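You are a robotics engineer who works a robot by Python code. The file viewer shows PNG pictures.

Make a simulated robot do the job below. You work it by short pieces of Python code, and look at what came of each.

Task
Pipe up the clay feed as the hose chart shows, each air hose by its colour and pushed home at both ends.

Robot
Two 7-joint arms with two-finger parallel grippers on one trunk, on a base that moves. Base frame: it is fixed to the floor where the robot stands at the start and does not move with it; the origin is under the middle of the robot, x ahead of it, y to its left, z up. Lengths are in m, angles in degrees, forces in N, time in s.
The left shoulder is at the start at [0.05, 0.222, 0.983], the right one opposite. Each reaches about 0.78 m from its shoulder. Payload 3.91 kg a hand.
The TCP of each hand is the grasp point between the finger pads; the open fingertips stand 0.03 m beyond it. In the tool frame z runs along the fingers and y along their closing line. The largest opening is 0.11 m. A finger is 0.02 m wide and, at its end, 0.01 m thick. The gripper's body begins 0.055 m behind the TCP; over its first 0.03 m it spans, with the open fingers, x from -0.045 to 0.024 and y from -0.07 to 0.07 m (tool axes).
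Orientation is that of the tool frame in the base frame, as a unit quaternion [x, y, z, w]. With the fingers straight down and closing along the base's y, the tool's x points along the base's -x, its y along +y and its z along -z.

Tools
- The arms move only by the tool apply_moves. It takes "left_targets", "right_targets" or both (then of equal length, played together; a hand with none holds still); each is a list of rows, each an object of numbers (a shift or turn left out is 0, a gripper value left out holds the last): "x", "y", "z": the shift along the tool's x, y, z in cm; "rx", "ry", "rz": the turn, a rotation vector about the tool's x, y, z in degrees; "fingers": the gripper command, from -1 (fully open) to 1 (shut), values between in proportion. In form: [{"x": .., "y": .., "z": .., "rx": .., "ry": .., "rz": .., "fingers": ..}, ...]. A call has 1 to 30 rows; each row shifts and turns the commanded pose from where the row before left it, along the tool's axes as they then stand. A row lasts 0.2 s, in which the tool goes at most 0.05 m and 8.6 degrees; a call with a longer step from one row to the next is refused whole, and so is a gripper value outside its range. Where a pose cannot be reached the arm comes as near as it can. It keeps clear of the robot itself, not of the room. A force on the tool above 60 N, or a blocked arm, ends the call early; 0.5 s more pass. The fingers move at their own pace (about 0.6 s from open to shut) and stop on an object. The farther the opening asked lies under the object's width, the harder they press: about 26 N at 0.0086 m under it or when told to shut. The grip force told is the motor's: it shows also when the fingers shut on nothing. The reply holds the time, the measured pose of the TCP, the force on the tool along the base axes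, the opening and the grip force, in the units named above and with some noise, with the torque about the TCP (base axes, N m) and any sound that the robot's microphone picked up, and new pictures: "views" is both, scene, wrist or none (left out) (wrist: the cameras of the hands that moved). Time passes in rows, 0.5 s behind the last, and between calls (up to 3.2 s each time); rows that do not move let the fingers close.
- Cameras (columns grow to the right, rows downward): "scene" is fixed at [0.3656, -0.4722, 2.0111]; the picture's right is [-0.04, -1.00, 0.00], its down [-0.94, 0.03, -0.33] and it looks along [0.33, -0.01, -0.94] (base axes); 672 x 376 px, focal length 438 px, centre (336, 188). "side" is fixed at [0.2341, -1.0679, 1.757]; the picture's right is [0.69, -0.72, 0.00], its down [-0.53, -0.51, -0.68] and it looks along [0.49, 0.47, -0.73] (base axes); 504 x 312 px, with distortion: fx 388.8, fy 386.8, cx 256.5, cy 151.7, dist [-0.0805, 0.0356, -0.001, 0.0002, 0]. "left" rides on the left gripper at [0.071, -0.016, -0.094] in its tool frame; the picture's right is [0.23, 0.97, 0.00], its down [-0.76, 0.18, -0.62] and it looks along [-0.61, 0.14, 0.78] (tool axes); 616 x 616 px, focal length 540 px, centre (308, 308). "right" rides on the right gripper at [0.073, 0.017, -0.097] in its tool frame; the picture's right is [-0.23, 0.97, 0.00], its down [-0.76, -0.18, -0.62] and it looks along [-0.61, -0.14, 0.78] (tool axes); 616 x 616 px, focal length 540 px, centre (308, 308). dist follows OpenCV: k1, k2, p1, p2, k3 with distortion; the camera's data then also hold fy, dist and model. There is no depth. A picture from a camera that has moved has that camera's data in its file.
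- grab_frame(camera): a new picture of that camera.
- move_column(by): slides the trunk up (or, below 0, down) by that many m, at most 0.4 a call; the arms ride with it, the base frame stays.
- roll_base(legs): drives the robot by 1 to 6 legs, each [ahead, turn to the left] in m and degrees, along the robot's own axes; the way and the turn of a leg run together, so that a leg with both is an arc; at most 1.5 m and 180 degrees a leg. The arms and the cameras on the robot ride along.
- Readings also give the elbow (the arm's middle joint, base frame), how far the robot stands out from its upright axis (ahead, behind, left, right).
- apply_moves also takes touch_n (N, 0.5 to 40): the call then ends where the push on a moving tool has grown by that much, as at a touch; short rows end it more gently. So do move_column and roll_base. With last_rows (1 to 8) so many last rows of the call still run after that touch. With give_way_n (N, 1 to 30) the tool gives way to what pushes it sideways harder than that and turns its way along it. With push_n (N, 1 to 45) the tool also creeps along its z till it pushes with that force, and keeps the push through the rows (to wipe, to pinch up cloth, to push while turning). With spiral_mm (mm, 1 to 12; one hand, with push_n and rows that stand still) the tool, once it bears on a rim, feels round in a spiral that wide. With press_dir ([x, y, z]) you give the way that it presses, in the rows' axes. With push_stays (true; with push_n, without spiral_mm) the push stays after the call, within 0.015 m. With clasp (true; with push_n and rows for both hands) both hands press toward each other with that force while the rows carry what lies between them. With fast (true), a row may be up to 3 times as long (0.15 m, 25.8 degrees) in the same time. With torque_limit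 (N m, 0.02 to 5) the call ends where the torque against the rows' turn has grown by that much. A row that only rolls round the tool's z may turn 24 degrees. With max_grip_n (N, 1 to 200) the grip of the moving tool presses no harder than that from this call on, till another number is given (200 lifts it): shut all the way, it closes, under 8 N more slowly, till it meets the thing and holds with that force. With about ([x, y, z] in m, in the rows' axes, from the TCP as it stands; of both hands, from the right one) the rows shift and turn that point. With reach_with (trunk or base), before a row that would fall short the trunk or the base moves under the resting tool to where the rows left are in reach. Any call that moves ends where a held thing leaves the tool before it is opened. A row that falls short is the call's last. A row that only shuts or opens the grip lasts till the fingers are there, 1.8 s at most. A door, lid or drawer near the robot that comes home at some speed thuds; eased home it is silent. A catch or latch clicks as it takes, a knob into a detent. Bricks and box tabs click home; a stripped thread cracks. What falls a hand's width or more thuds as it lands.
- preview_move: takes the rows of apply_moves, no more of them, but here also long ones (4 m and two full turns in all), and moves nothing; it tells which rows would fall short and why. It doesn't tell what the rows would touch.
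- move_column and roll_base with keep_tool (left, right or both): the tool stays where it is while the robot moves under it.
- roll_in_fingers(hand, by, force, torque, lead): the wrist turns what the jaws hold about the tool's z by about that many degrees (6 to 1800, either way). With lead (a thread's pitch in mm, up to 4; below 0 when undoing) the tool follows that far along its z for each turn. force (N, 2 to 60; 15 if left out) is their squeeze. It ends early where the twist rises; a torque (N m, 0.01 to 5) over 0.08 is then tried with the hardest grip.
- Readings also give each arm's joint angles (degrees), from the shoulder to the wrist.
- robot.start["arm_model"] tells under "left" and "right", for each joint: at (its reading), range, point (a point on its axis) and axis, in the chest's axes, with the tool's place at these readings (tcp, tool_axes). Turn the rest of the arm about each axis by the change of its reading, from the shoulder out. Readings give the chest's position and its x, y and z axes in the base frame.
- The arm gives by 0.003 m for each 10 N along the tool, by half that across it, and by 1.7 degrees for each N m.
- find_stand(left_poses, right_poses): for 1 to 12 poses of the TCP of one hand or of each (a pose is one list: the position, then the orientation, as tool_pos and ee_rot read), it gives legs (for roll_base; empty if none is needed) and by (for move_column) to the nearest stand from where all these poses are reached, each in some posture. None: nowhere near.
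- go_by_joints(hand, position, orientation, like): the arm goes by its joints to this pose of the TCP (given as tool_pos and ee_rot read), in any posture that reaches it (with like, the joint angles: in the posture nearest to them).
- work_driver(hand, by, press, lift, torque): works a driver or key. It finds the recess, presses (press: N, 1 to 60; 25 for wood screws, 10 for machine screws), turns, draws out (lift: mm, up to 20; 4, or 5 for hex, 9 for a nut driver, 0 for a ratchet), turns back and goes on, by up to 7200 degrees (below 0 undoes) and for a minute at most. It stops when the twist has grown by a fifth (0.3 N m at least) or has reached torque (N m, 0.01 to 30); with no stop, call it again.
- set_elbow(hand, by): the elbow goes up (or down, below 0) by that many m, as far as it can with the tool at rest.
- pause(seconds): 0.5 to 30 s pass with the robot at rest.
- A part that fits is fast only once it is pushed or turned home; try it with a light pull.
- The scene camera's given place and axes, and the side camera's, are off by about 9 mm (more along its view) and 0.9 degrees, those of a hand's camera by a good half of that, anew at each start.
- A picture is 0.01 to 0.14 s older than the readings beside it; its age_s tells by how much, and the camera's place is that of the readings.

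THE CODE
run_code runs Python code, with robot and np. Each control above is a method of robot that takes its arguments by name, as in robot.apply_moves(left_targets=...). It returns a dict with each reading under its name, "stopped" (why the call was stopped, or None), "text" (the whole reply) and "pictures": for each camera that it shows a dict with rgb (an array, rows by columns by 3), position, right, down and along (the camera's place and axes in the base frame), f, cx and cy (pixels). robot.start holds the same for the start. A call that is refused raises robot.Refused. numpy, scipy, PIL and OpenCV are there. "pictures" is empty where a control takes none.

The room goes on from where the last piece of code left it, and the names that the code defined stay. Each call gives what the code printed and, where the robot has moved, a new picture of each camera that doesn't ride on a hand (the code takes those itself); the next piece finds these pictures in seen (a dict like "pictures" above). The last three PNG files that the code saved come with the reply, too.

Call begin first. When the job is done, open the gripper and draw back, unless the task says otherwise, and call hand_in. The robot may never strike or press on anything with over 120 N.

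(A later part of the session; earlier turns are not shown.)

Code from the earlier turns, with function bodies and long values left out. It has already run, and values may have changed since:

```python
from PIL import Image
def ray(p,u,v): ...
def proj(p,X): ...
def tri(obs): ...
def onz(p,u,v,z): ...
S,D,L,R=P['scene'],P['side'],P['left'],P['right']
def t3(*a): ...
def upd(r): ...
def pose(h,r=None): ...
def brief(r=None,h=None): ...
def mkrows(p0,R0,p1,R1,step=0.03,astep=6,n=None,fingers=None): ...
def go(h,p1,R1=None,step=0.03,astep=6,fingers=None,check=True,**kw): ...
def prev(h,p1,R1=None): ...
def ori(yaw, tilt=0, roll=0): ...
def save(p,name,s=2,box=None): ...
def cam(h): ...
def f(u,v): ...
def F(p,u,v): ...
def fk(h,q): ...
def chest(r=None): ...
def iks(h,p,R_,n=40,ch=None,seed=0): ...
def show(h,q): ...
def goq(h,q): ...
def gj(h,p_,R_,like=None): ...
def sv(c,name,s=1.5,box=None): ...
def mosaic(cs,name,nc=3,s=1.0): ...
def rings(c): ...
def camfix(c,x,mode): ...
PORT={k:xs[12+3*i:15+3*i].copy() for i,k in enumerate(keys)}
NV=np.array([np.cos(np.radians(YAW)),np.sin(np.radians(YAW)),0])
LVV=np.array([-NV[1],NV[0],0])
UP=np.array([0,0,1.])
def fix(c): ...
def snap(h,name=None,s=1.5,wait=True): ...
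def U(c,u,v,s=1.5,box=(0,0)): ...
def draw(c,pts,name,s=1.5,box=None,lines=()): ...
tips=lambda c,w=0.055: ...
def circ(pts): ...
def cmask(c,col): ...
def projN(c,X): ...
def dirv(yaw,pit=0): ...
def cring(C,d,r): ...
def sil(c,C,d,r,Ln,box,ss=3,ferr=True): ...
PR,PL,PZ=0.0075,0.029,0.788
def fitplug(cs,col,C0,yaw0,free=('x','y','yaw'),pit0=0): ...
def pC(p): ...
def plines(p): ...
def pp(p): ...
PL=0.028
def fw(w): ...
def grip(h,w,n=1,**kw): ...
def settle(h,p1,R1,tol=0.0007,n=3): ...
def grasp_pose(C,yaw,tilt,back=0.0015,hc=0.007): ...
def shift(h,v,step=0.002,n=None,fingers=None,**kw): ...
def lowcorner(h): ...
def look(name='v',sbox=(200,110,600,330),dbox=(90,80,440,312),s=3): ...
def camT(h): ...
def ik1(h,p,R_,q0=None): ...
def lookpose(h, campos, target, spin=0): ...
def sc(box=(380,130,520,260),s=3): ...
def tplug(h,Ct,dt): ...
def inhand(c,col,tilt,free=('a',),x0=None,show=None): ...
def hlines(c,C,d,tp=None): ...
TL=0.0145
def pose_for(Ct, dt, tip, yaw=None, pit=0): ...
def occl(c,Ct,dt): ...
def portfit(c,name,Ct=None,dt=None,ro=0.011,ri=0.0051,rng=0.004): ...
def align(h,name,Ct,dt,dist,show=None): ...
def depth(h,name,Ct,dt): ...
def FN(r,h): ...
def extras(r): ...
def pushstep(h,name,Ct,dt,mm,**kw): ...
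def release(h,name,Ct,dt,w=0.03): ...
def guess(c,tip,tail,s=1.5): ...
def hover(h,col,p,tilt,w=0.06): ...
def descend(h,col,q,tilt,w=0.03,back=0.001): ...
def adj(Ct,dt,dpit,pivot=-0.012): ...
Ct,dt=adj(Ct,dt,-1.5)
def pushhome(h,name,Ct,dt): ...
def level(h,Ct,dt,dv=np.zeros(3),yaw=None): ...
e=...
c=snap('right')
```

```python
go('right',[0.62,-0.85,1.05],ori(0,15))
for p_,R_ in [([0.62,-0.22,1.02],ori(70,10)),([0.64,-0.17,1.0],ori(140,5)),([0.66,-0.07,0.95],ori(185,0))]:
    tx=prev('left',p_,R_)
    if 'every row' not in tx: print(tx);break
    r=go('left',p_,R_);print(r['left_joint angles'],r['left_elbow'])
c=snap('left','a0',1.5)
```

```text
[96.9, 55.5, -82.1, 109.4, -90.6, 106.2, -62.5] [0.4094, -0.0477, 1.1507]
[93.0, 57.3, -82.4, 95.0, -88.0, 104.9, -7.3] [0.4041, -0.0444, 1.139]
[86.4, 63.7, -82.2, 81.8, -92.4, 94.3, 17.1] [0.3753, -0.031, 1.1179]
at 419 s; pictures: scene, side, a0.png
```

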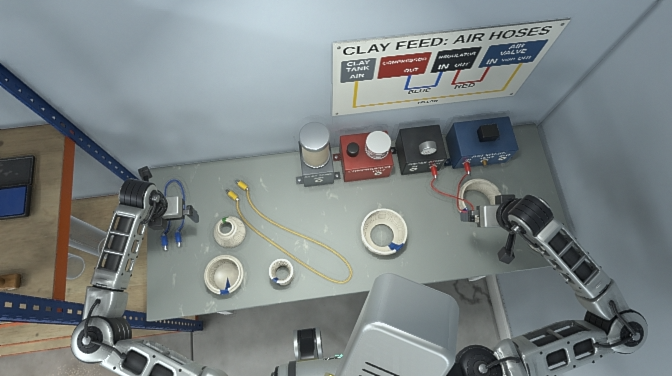

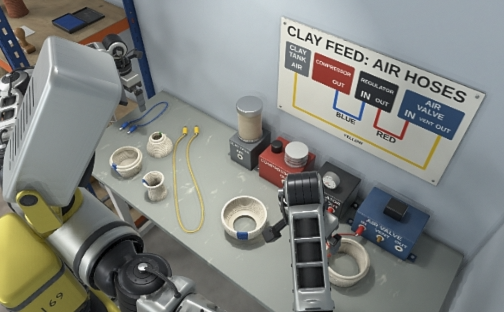

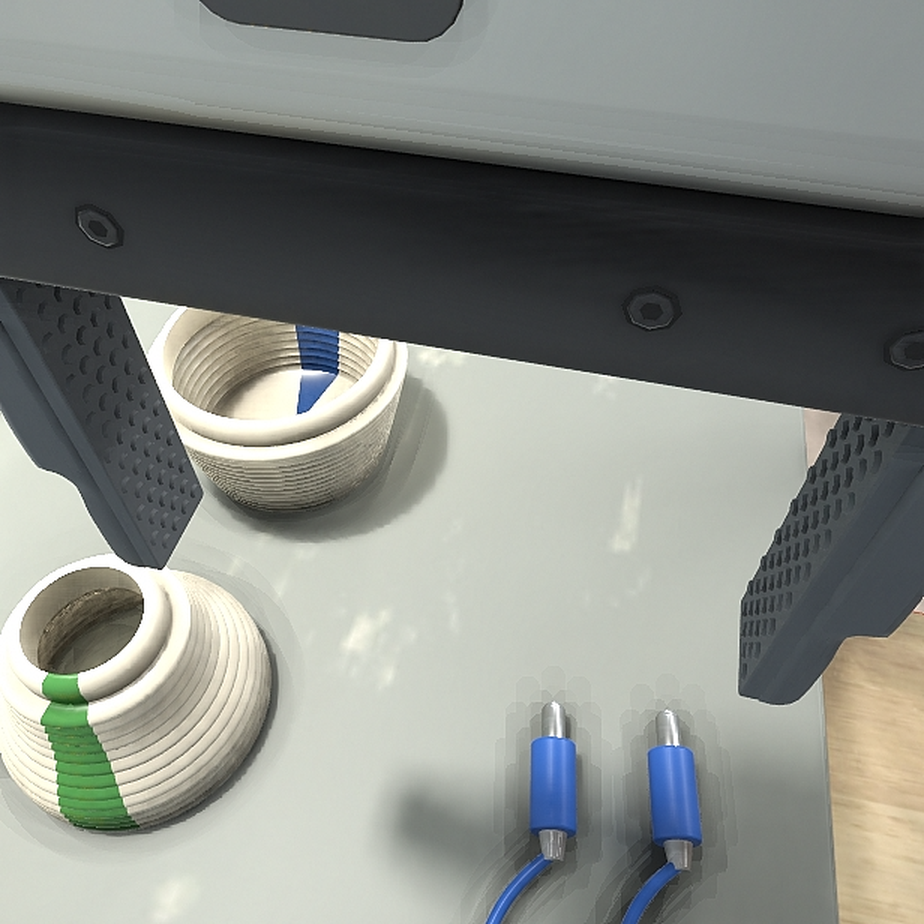

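```python
C0,y0=guess(c,(553,703),(552,860));p=fitplug([c],'blue',C0,y0);print(pp(p))
q,c=hover('left','blue',p,16);draw(c,[],'a0',1.3,None,plines(q));brief(h='left')
```

```text
{'x': 0.6474, 'y': -0.0411, 'z': 0.788, 'yaw': -166.1576, 'pit': 0.0, 'r': 0.0075, 'L': 0.028}
{'x': 0.6468, 'y': -0.0417, 'z': 0.788, 'yaw': -166.3516, 'pit': 0.0, 'r': 0.0075, 'L': 0.028}
left pos [0.6658, -0.0368, 0.8647] q [0.983, 0.118, -0.14, 0.015] F [0.4, 0.0, 0.5] w 0.0597 gf 0.2 J [79.1, 49.1, -86.1, 49.7, -90.2, 98.1, 8.9] elb [0.4328, -0.0682, 1.0866]
stopped: None | base [0.2172, -0.5245, 5.3] out [0.614, 0.293, 0.507, 0.581] chest [0.2204, -0.5243, 1.1259] t 420.9
   left_mean force : [0.42, -0.29, 0.02]
   right_mean force : [0.15, 0.02, 0.21]
at 421 s; pictures: scene, side, a0.png
```

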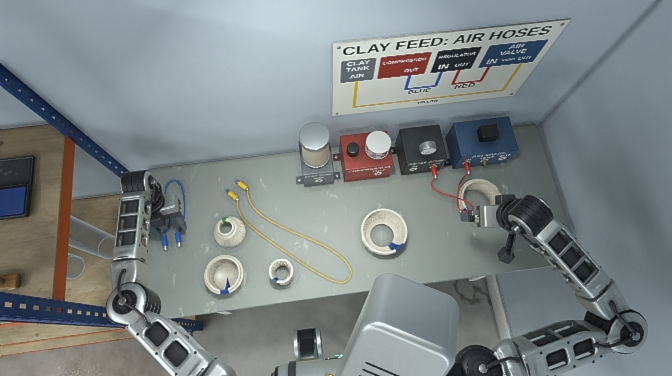

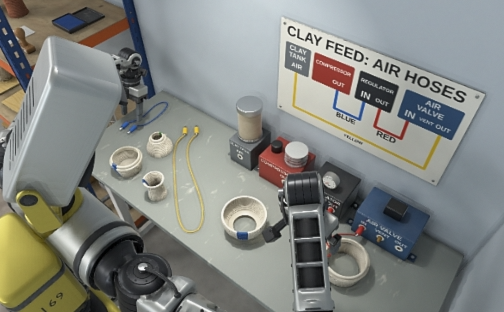

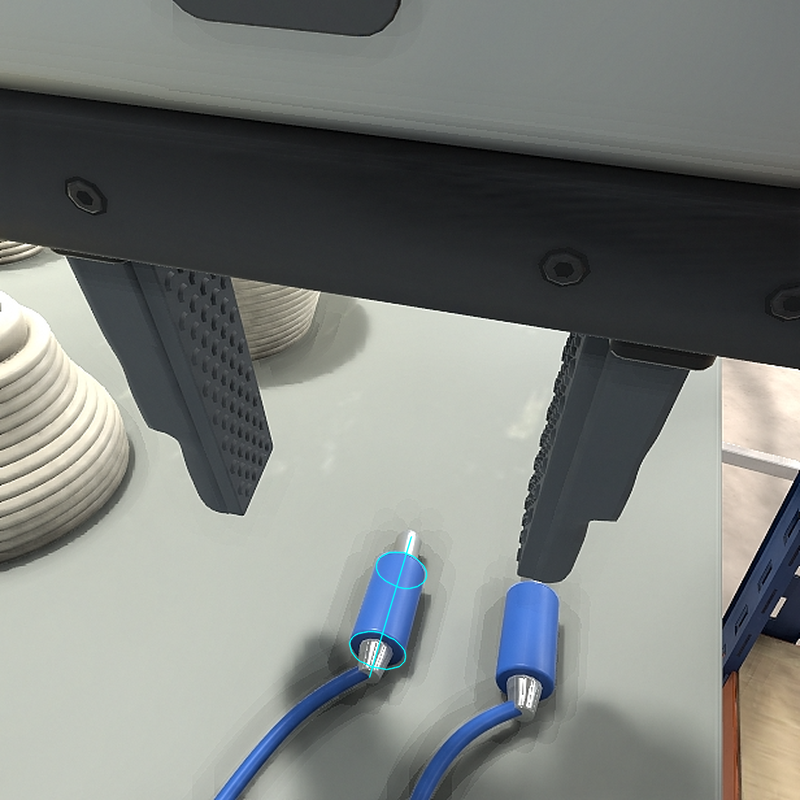

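```python
c=descend('left','blue',q,16,back=0.002)
r=shift('left',[0,0,0.05],0.008);c=snap('left');Ct,dt,ph=inhand(c,'blue',16,('a','y'));draw(c,[],'a0',3,(120,220,560,520),hlines(c,Ct,dt));brief(h='left')
```

```text
{'x': 0.6474, 'y': -0.0407, 'z': 0.788, 'yaw': -166.2129, 'pit': 0.0, 'r': 0.0075, 'L': 0.028} corr [ 0.0002  0.0011 -0.0015]
touch [0.1, -0.5, 1.3] 0.7803189854467029
w 0.0135 26.3 [-0.1, -0.7, 0.4]
inhand {'a': 0.0112, 'u': 0.007, 'y': 0.0009, 'pit': 0.0} 894
left pos [0.6563, -0.041, 0.8616] q [0.984, 0.12, -0.134, 0.015] F [-0.1, -0.5, 0.6] w 0.0135 gf 26.3 J [78.0, 52.6, -85.3, 56.1, -90.4, 97.1, 12.0] elb [0.4195, -0.0557, 1.0873]
stopped: None | base [0.2172, -0.5245, 5.3] out [0.602, 0.293, 0.507, 0.581] chest [0.2204, -0.5243, 1.1259] t 432.6
   left_mean force : [-0.12, -0.04, -0.34]
   right_mean force : [0.05, -0.01, -0.12]
at 433 s; pictures: scene, side, a0.png
```

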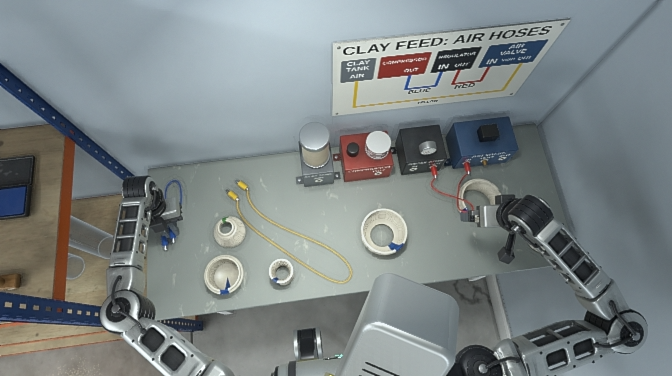

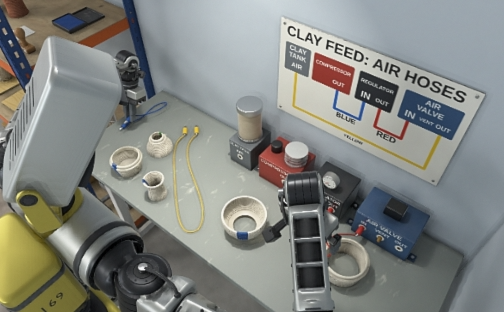

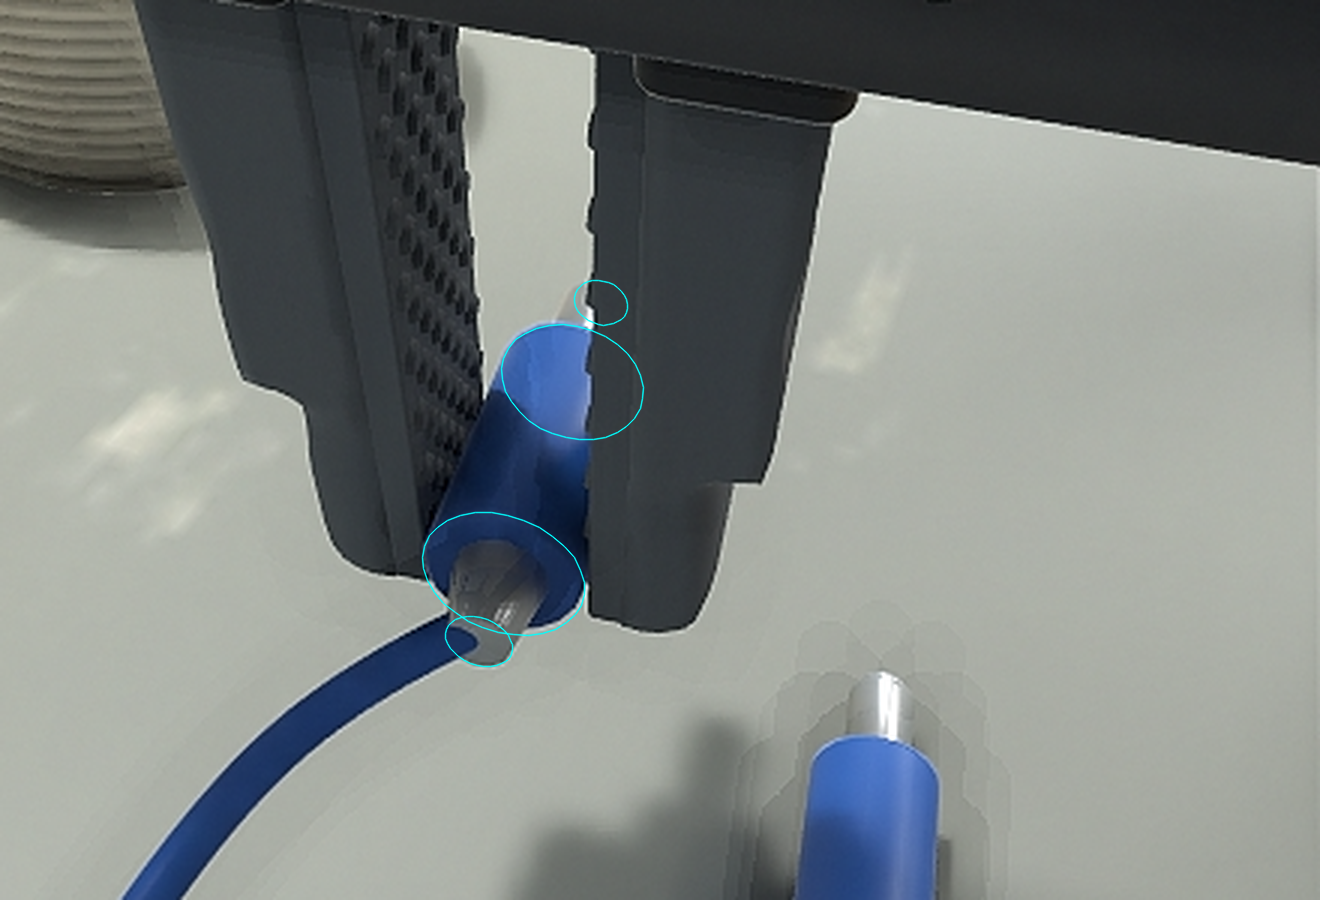

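```python
r=go('left',[0.66,-0.05,1.0],ori(190,5),step=0.008);print(r['left_joint angles'],r['left_elbow'])
r=go('left',[0.65,-0.055,1.10],ori(185,0),step=0.008);print(r['left_joint angles'],r['left_elbow'])
r=upd(robot.move_column(by=0.08));print(r['left_tool_pos'],r['stopped'])
print(prev('left',[0.65,-0.06,1.29],ori(180,0)))
r=go('left',[0.65,-0.06,1.29],ori(180,0),step=0.007);brief();look('a0',(60,110,400,330),(60,40,300,240),3)
```

```text
[91.4, 59.3, -79.4, 70.4, -92.0, 106.6, 15.8] [0.393, -0.0366, 1.1301]
[107.2, 60.2, -83.8, 72.5, -87.9, 112.6, 13.1] [0.3818, -0.0369, 1.1784]
[0.6482, -0.053, 1.1799] None
every row is in reach
go err left 0.0044 0.5
left pos [0.6532, -0.063, 1.2905] q [1.0, -0.002, 0.003, 0.002] F [-0.1, 0.0, -0.6] w 0.0135 gf 26.1 J [133.6, 46.6, -112.3, 53.6, -72.2, 115.3, -0.2] elb [0.3936, -0.0798, 1.3502]
right pos [0.6194, -0.8508, 1.1278] q [-0.001, 0.992, -0.001, 0.129] F [0.2, -0.3, -0.4] w 0.1102 gf 0.1 J [78.6, 83.4, -55.3, 122.3, -89.0, 99.8, -137.0] elb [0.3716, -1.0286, 1.2096]
stopped: None | base [0.2172, -0.5245, 5.3] out [0.573, 0.293, 0.493, 0.581] chest [0.221, -0.5242, 1.2056] t 445.8
   left joints allow a turn about the tool's z of : [170.0, -180.0]
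at 447 s; pictures: scene, side, a0.png
```

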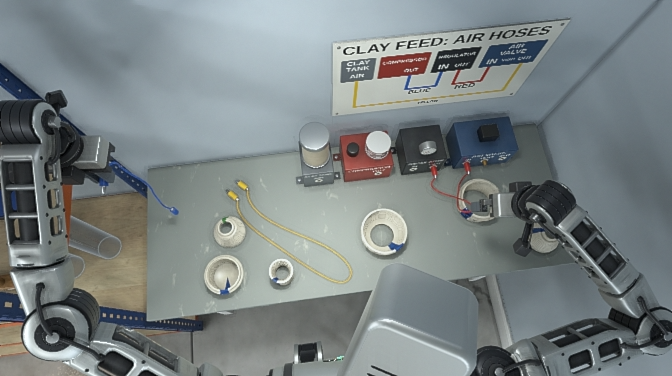

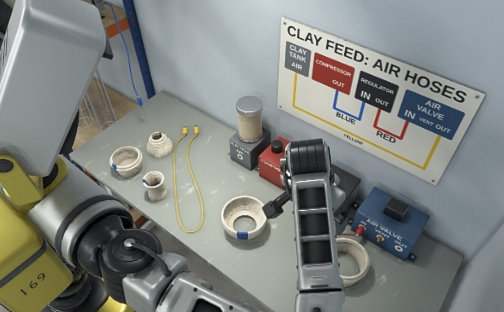

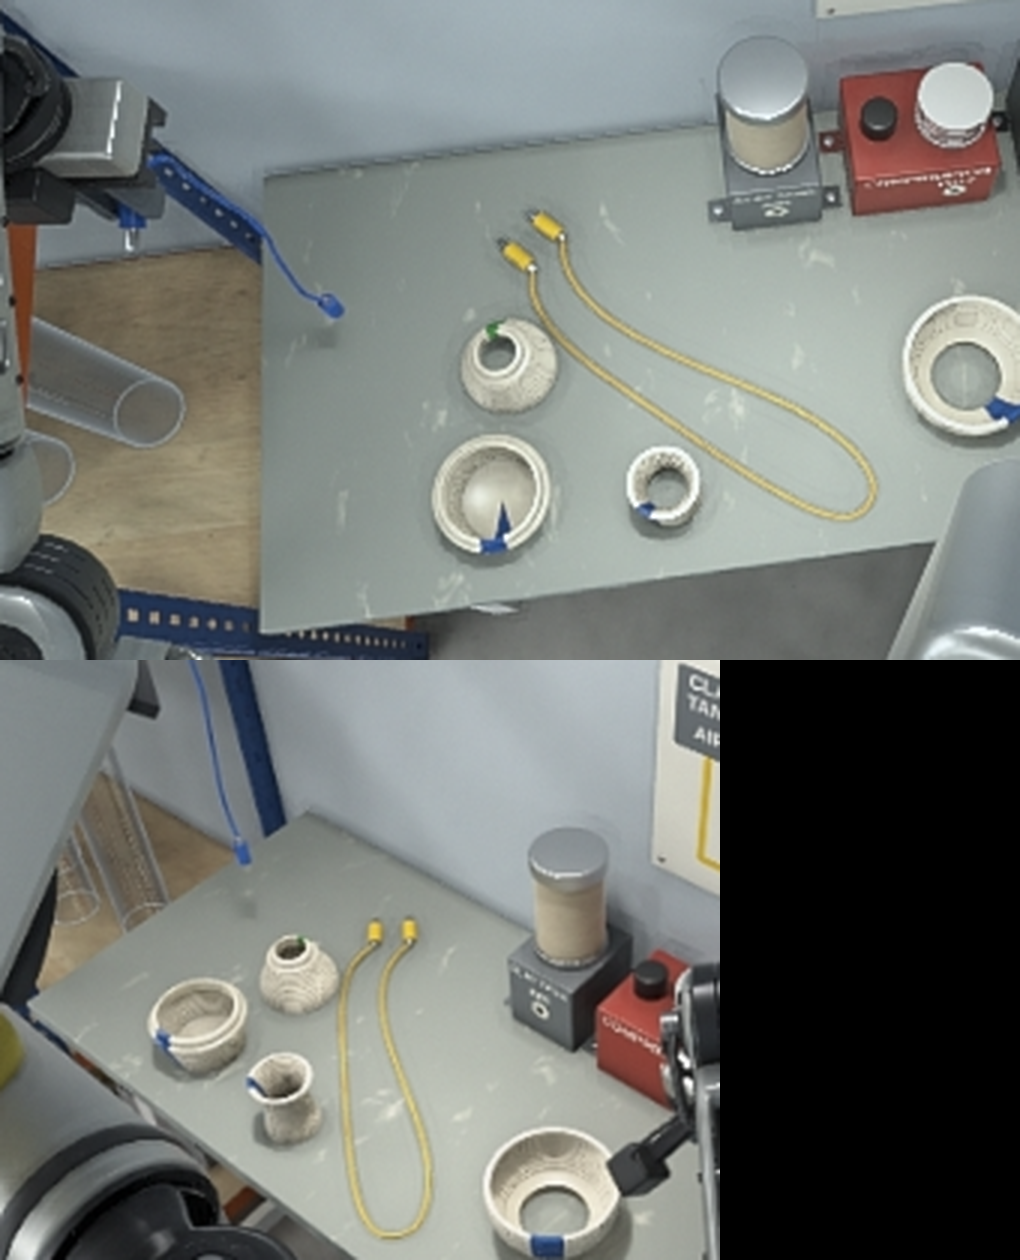

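```python
print(tri([(S,60+332/3,110+305/3),(D,60+242/3,40+192/3)]))
for p_,R_ in [([0.70,-0.22,1.29],ori(130,8)),([0.71,-0.34,1.29],ori(70,14)),([0.73,-0.42,1.27],ori(6,16))]:
    tx=prev('left',p_,R_)
    if 'every row' not in tx: print(tx);break
    r=go('left',p_,R_,step=0.008,astep=3);print(r['left_joint angles'],r['left_elbow'])
r=upd(robot.pause(seconds=2));look('a0',(160,80,460,330),(120,40,340,260),3)
```

```text
(array([ 0.7114, -0.0361,  0.8694]), [1.3, 1.3])
[130.3, 26.1, -113.7, 53.3, -63.2, 115.1, -32.3] [0.4551, -0.1658, 1.3823]
[131.7, 14.6, -109.9, 61.0, -65.3, 107.4, -75.2] [0.4672, -0.2227, 1.3977]
[125.9, 13.8, -99.3, 68.3, -70.6, 93.2, -125.8] [0.4844, -0.2238, 1.3753]
at 465 s; pictures: scene, side, a0.png
```

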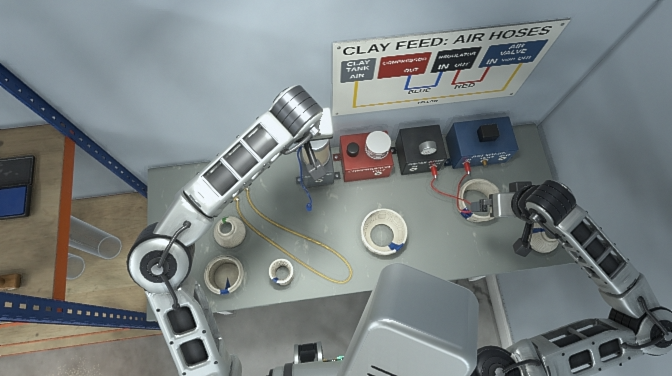

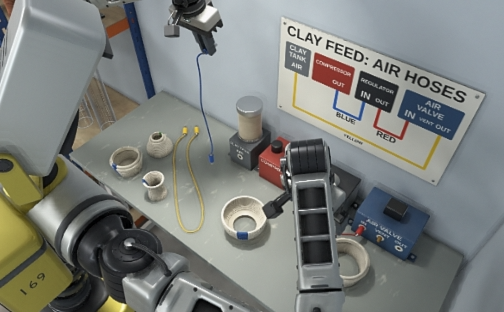

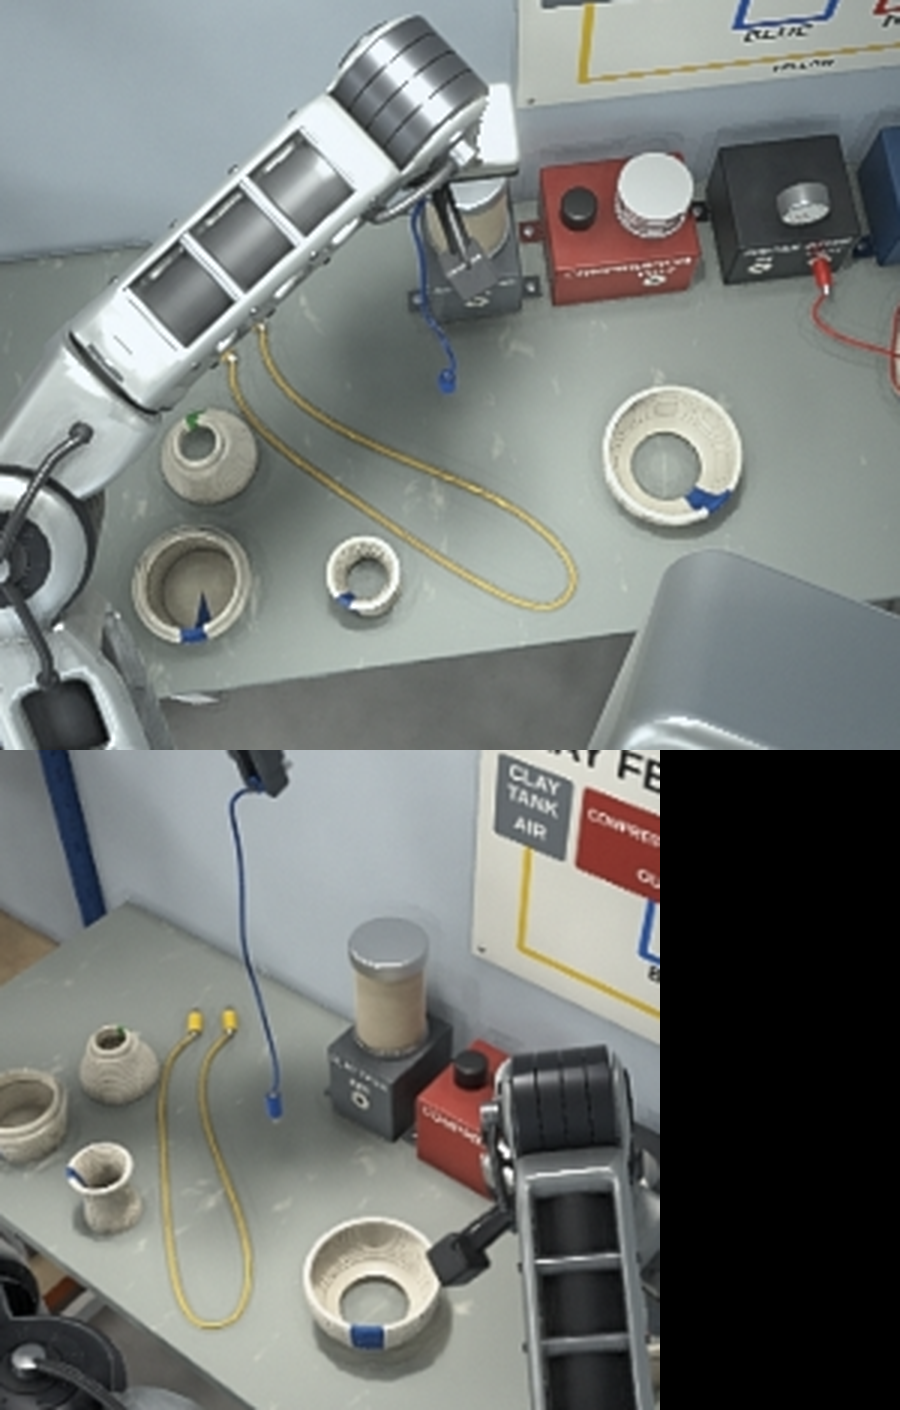

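```python
go('right',[0.60,-0.86,1.10],ori(-10,15))
r=upd(robot.roll_base(legs=[[0.06,-8]],keep_tool='left'));brief()
p_,R_=pose_for(Ct,dt,PORT['comp']+NV*0.015);print(ik1('left',p_,R_,[80,5,-95,60,-110,66,-114]))
ims=[];bx=(240,130,420,290)
r=go('left',[0.775,-0.46,1.255],ori(6,16),step=0.005);r=upd(robot.pause(seconds=2));ims.append(sc(bx))
for p_ in ([0.755,-0.46,1.228],[0.73,-0.46,1.212],[0.715,-0.465,1.19]):
    r=go('left',p_,ori(6,16),step=0.004);ims.append(sc(bx))
Image.fromarray(np.vstack([np.hstack(ims[:2]),np.hstack(ims[2:])])).save('a0.png')
```

```text
left pos [0.7257, -0.4227, 1.2678] q [-0.052, 0.989, 0.006, 0.138] F [0.3, -0.5, -0.9] w 0.0135 gf 26.1 J [131.6, 30.7, -98.3, 92.8, -68.8, 96.1, -110.5] elb [0.5445, -0.1763, 1.3824]
right pos [0.6066, -0.9052, 1.0978] q [0.156, 0.979, -0.022, 0.129] F [-0.4, 0.3, -0.2] w 0.1102 gf 0.1 J [74.2, 89.1, -57.2, 128.2, -91.9, 94.9, -126.3] elb [0.3284, -1.0472, 1.2132]
stopped: None | base [0.2766, -0.5238, -2.5] out [0.472, 0.293, 0.422, 0.582] chest [0.2787, -0.5226, 1.2066] t 468.6
(array([  72.6836,   -9.5851, -100.4808,   50.6459, -115.1224,   69.2704,
       -102.915 ]), np.float64(0.00015686624175730956), np.float64(13.41488977667035), array([ 0.6115, -0.3848,  1.1168]))
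at 482 s; pictures: scene, side, a0.png
```

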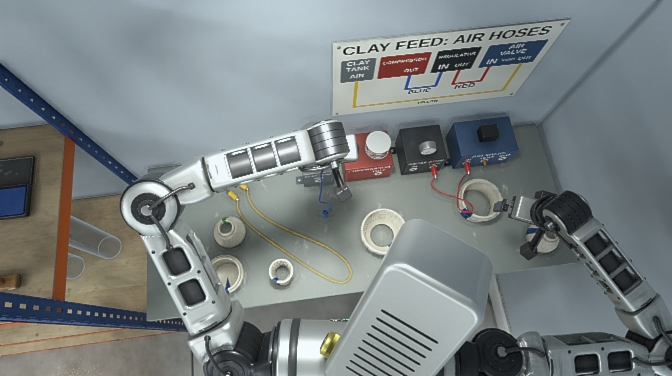

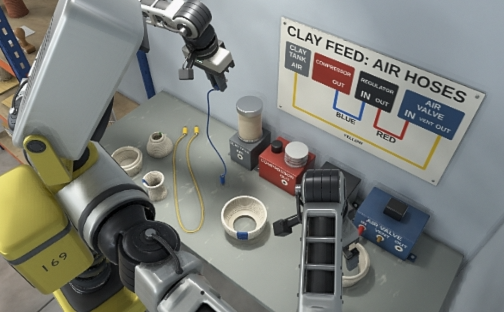

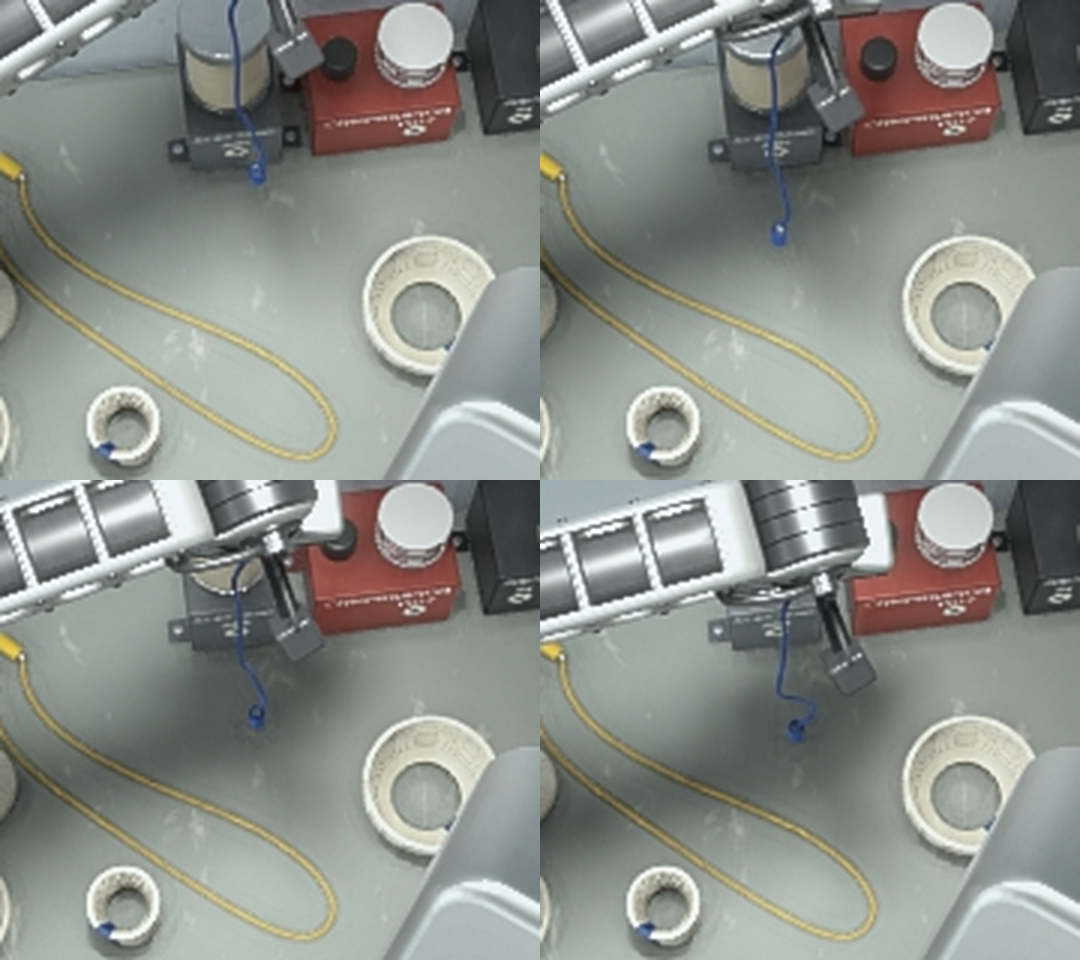

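```python
ims=[]
for p_ in ([0.69,-0.465,1.18],[0.675,-0.465,1.165],[0.675,-0.47,1.14],[0.68,-0.49,1.11]):
    tx=prev('left',p_,ori(6,12))
    if 'every row' not in tx: print(tx);break
    r=go('left',p_,ori(6,12),step=0.004);ims.append(sc(bx))
while len(ims)<4: ims.append(sc(bx))
Image.fromarray(np.vstack([np.hstack(ims[:2]),np.hstack(ims[2:])])).save('a0.png');look('a1',(240,130,420,290),(150,100,300,240),4)
```

```text
at 491 s; pictures: scene, side, a0.png, a1.png
```

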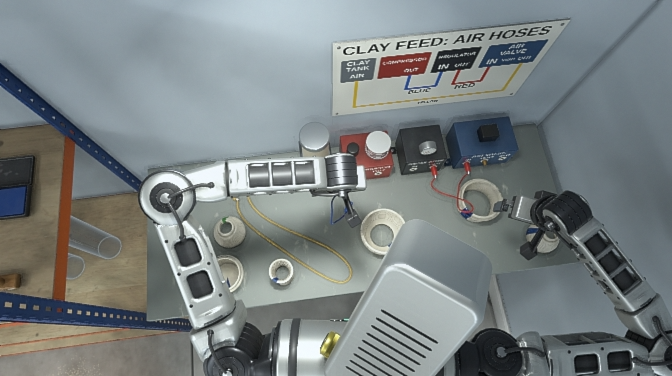

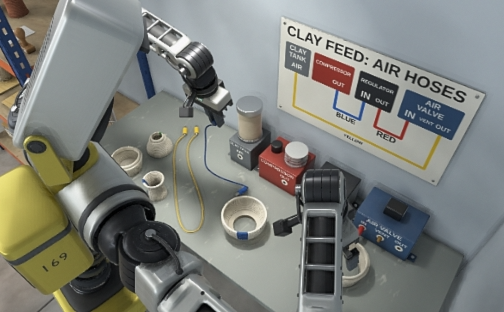

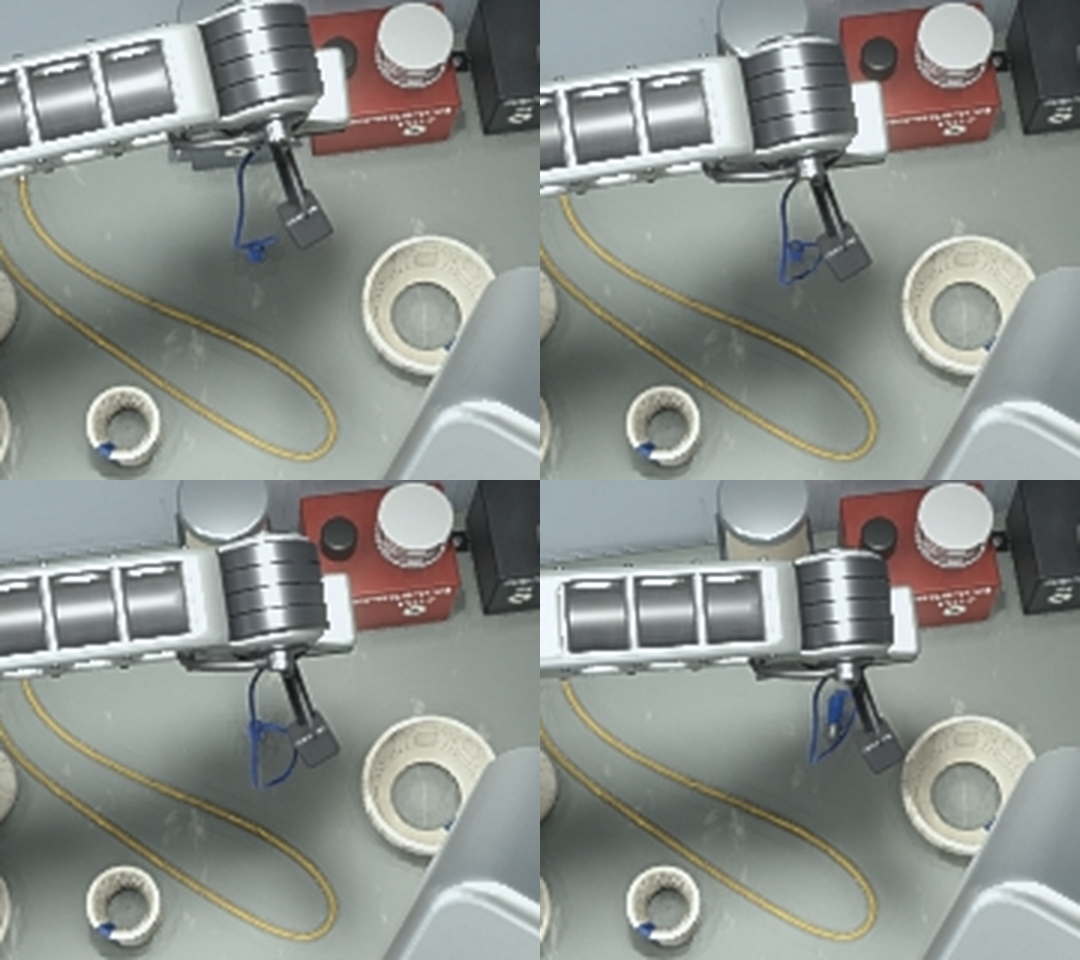

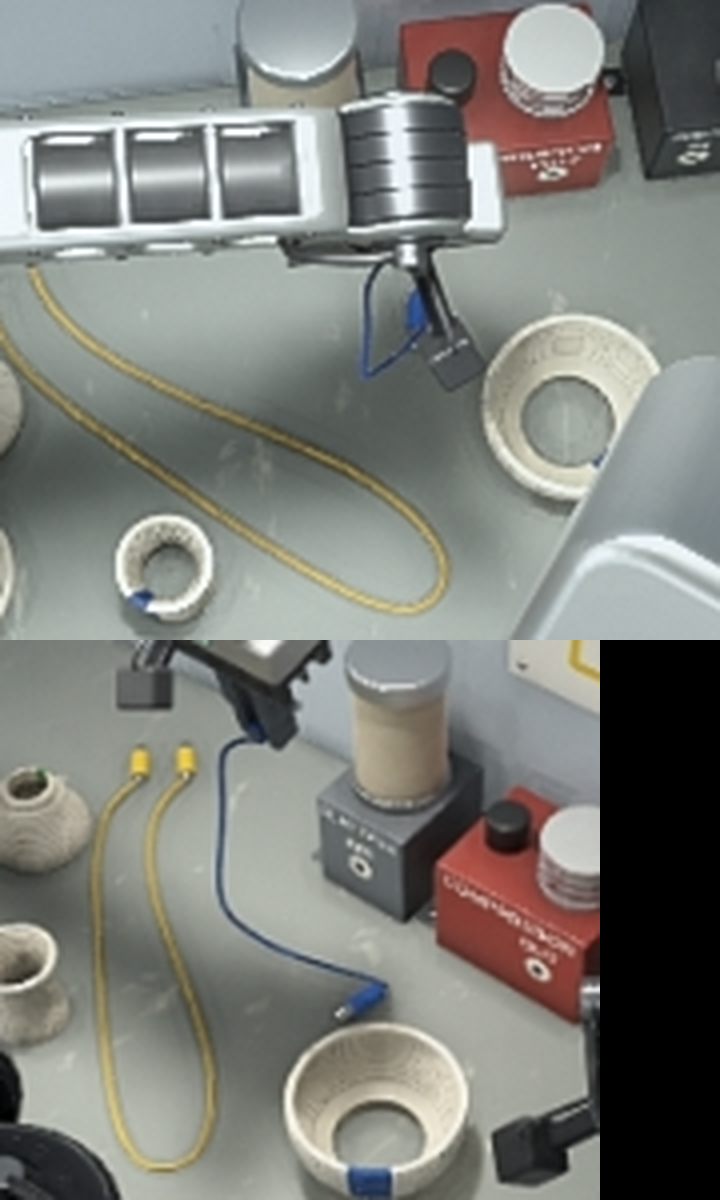

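```python
r=go('left',[0.74,-0.50,1.17],ori(6,14),step=0.006);r=go('left',[0.785,-0.50,1.245],ori(6,16),step=0.005);r=upd(robot.pause(seconds=3))
def sd(box=(170,110,290,230),s=3):
    return np.array(Image.fromarray(cam('side')['rgb']).crop(box).resize(((box[2]-box[0])*s,(box[3]-box[1])*s),Image.LANCZOS))
ims=[sd()]
for p_ in ([0.775,-0.495,1.218],[0.745,-0.48,1.212],[0.715,-0.465,1.203],[0.70,-0.455,1.19],[0.69,-0.45,1.175]):
    tx=prev('left',p_,ori(6,14))
    if 'every row' not in tx: print(tx);break
    r=go('left',p_,ori(6,14),step=0.004);ims.append(sd())
while len(ims)<6: ims.append(sd())
Image.fromarray(np.vstack([np.hstack(ims[:3]),np.hstack(ims[3:])])).save('a0.png')
```

```text
go err left 0.004 0.1
at 516 s; pictures: scene, side, a0.png
```

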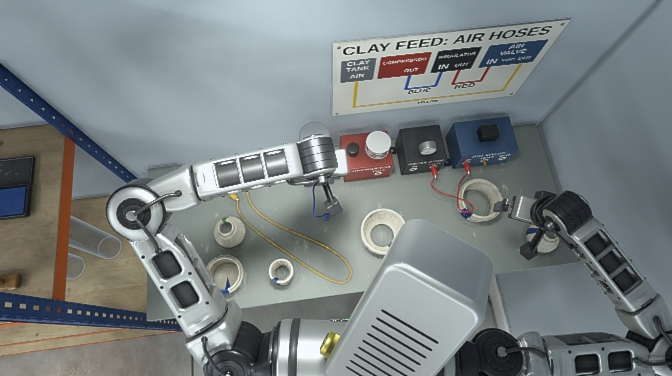

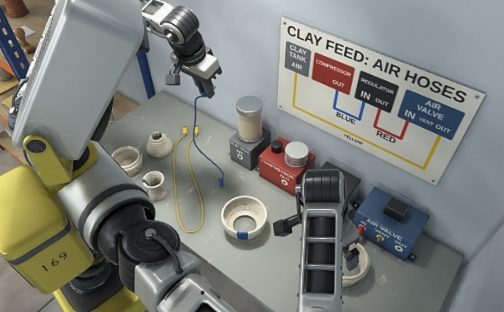

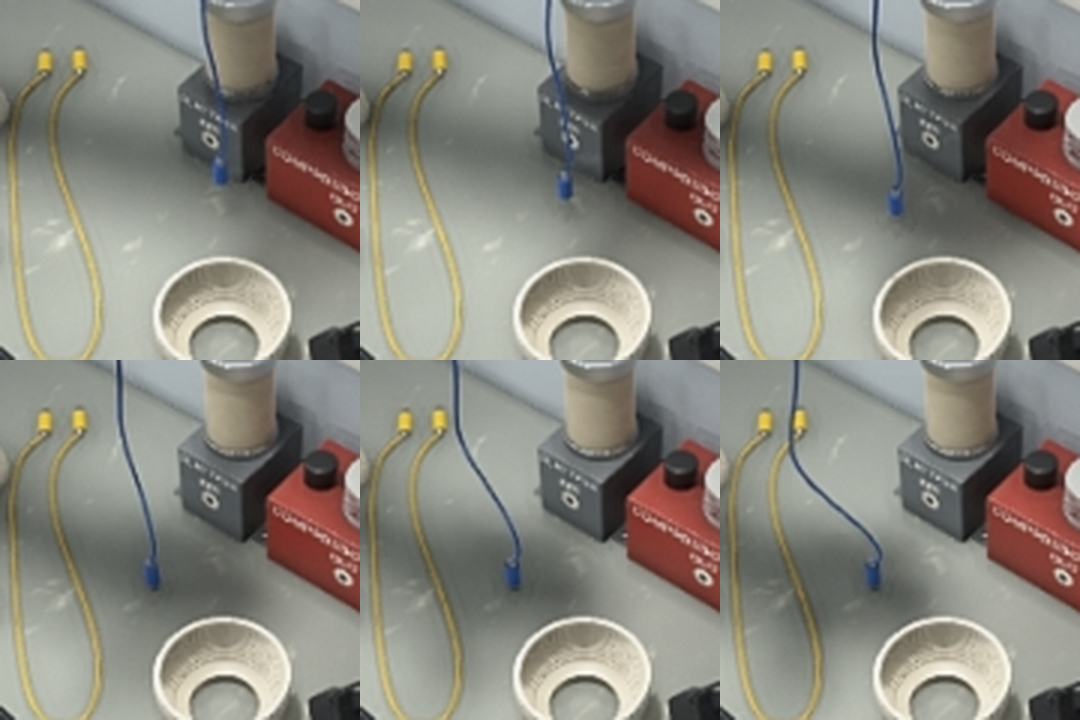

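```python
r=go('left',[0.72,-0.465,1.22],ori(6,14),step=0.004);r=go('left',[0.78,-0.49,1.22],ori(6,16),step=0.003);r=upd(robot.pause(seconds=3))
r=go('left',[0.78,-0.49,1.195],ori(6,16),step=0.003)
ims=[sd()]
for p_ in ([0.745,-0.455,1.193],[0.725,-0.435,1.19],[0.705,-0.415,1.183],[0.695,-0.405,1.168],[0.695,-0.405,1.15]):
    r=go('left',p_,ori(6,14),step=0.004);ims.append(sd())
while len(ims)<6: ims.append(sd())
Image.fromarray(np.vstack([np.hstack(ims[:3]),np.hstack(ims[3:])])).save('a0.png')
```

```text
at 541 s; pictures: scene, side, a0.png
```

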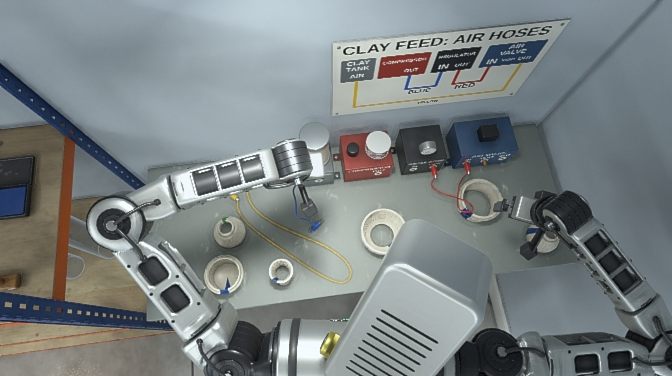

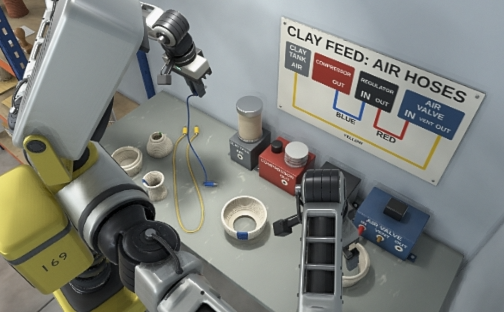

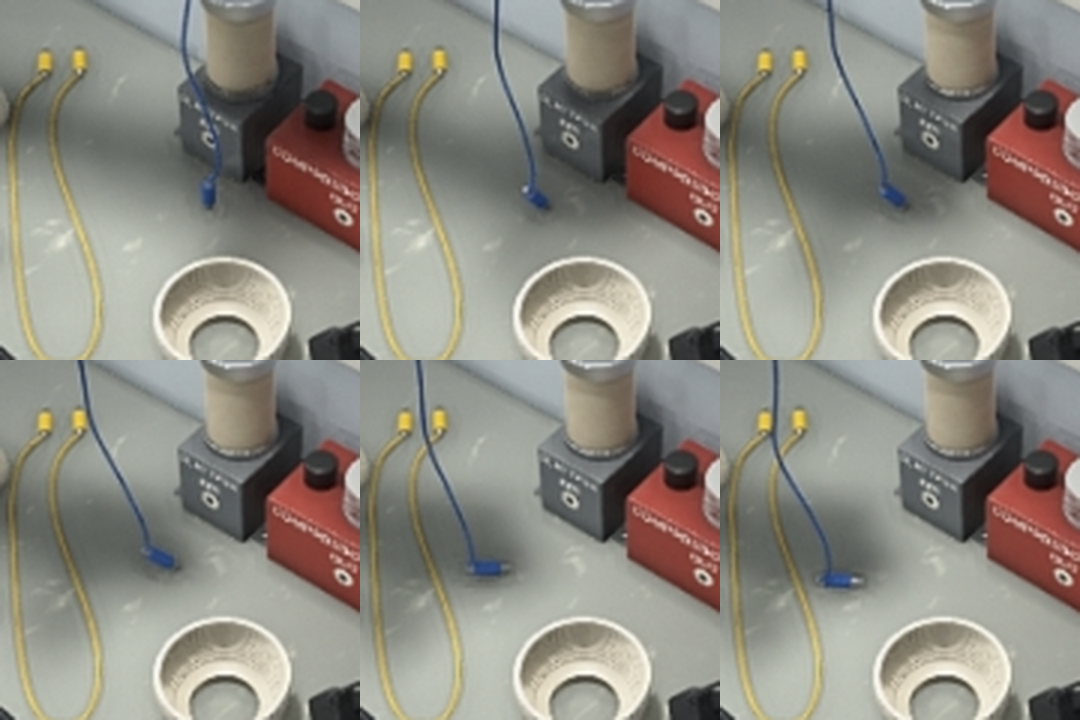

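```python
ims=[];bx=(250,140,410,290)
for p_ in ([0.72,-0.46,1.10],[0.735,-0.54,1.04],[0.75,-0.61,0.98],[0.755,-0.625,0.91]):
    tx=prev('left',p_,ori(6,16))
    if 'every row' not in tx: print(tx);break
    r=go('left',p_,ori(6,16),step=0.006);ims.append(sd((170,130,290,250)))
while len(ims)<4: ims.append(sd())
Image.fromarray(np.vstack([np.hstack(ims[:2]),np.hstack(ims[2:])])).save('a0.png');c=snap('left','a1',1.3);brief(h='left')
```

```text
go err left 0.0054 0.3
left pos [0.7539, -0.6251, 0.9088] q [-0.053, 0.989, 0.008, 0.138] F [-1.0, 0.1, -0.3] w 0.0135 gf 25.9 J [91.5, -7.9, -116.3, 70.4, -96.7, 65.2, -88.2] elb [0.6281, -0.3775, 1.2063]
stopped: None | base [0.2767, -0.5238, -2.5] out [0.508, 0.293, 0.293, 0.582] chest [0.2789, -0.5241, 1.2078] t 556.0
   left_mean force : [0.18, -0.71, 0.15]
   right_mean force : [-0.1, 0.04, 0.35]
at 556 s; pictures: scene, side, a0.png, a1.png
```

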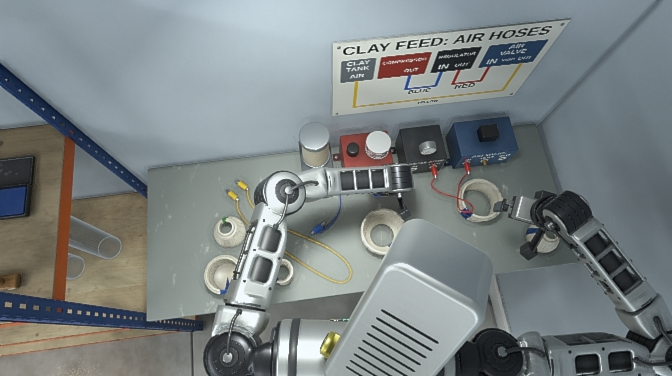

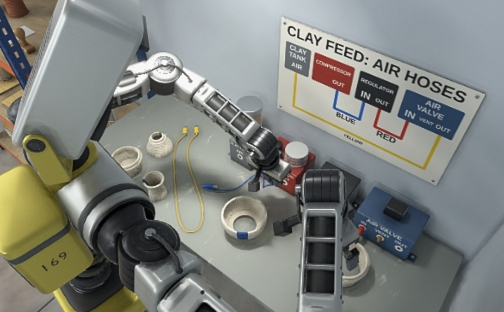

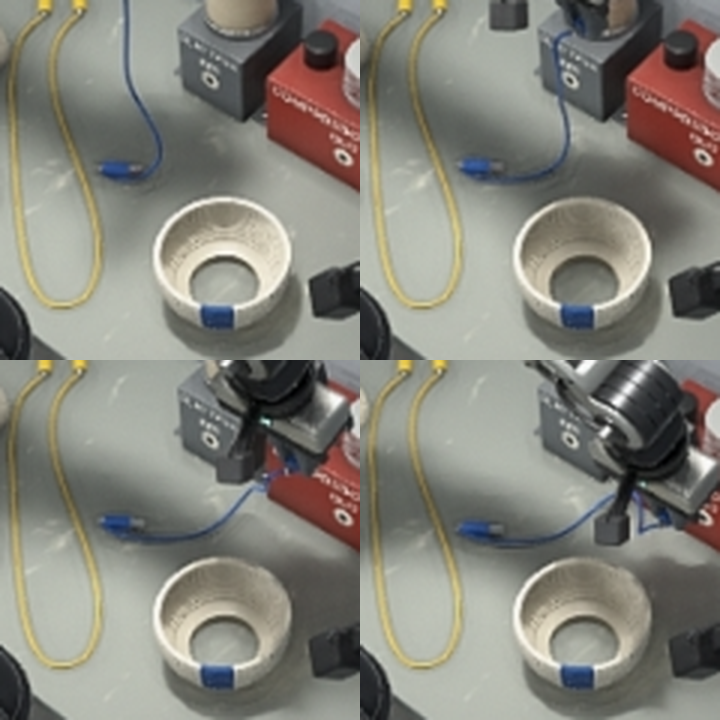

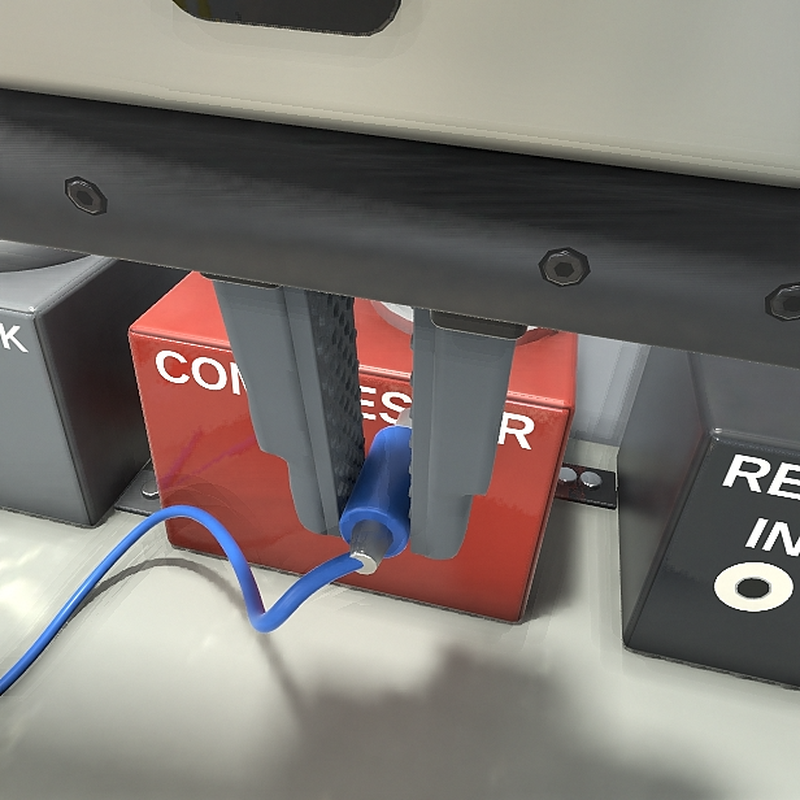

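```python
Ct,dt,ph=inhand(c,'blue',16,('a','y'))
def approach(h,name,Ct,dt):
    p_,R_=pose_for(Ct,dt,PORT[name]-NV*0.014)
    go(h,p_+[0,0,0.02],R_,step=0.008,touch_n=4);go(h,p_,R_,step=0.004,touch_n=4)
    e=align(h,name,Ct,dt,0.004);shift(h,e,0.002,touch_n=3)
    return align(h,name,Ct,dt,0.004,'a0')
e=approach('left','comp',Ct,dt);brief(h='left')
```

```text
inhand {'a': 0.0109, 'u': 0.007, 'y': 0.001, 'pit': 0.0} 941
ring [ 0.991   0.0012 -0.0006] port-tip: ahead 14.0 left 1.1 up -2.1 mm yaw 6.1 pitch -0.1
ring [ 0.9886  0.0016 -0.0022] port-tip: ahead 4.2 left 0.4 up -1.3 mm yaw 6.2 pitch 0.1
left pos [0.7756, -0.6233, 0.8489] q [-0.053, 0.989, 0.009, 0.14] F [0.1, -0.1, 0.6] w 0.0135 gf 26.2 J [82.4, -11.5, -119.4, 56.7, -98.6, 60.3, -94.6] elb [0.618, -0.3925, 1.159]
stopped: None | base [0.2766, -0.5238, -2.5] out [0.531, 0.293, 0.293, 0.582] chest [0.2788, -0.5241, 1.2078] t 562.3
   left_mean force : [-0.02, 0.0, -0.15]
   right_mean force : [0.04, 0.1, -0.19]
at 562 s; pictures: scene, side, a0.png
```

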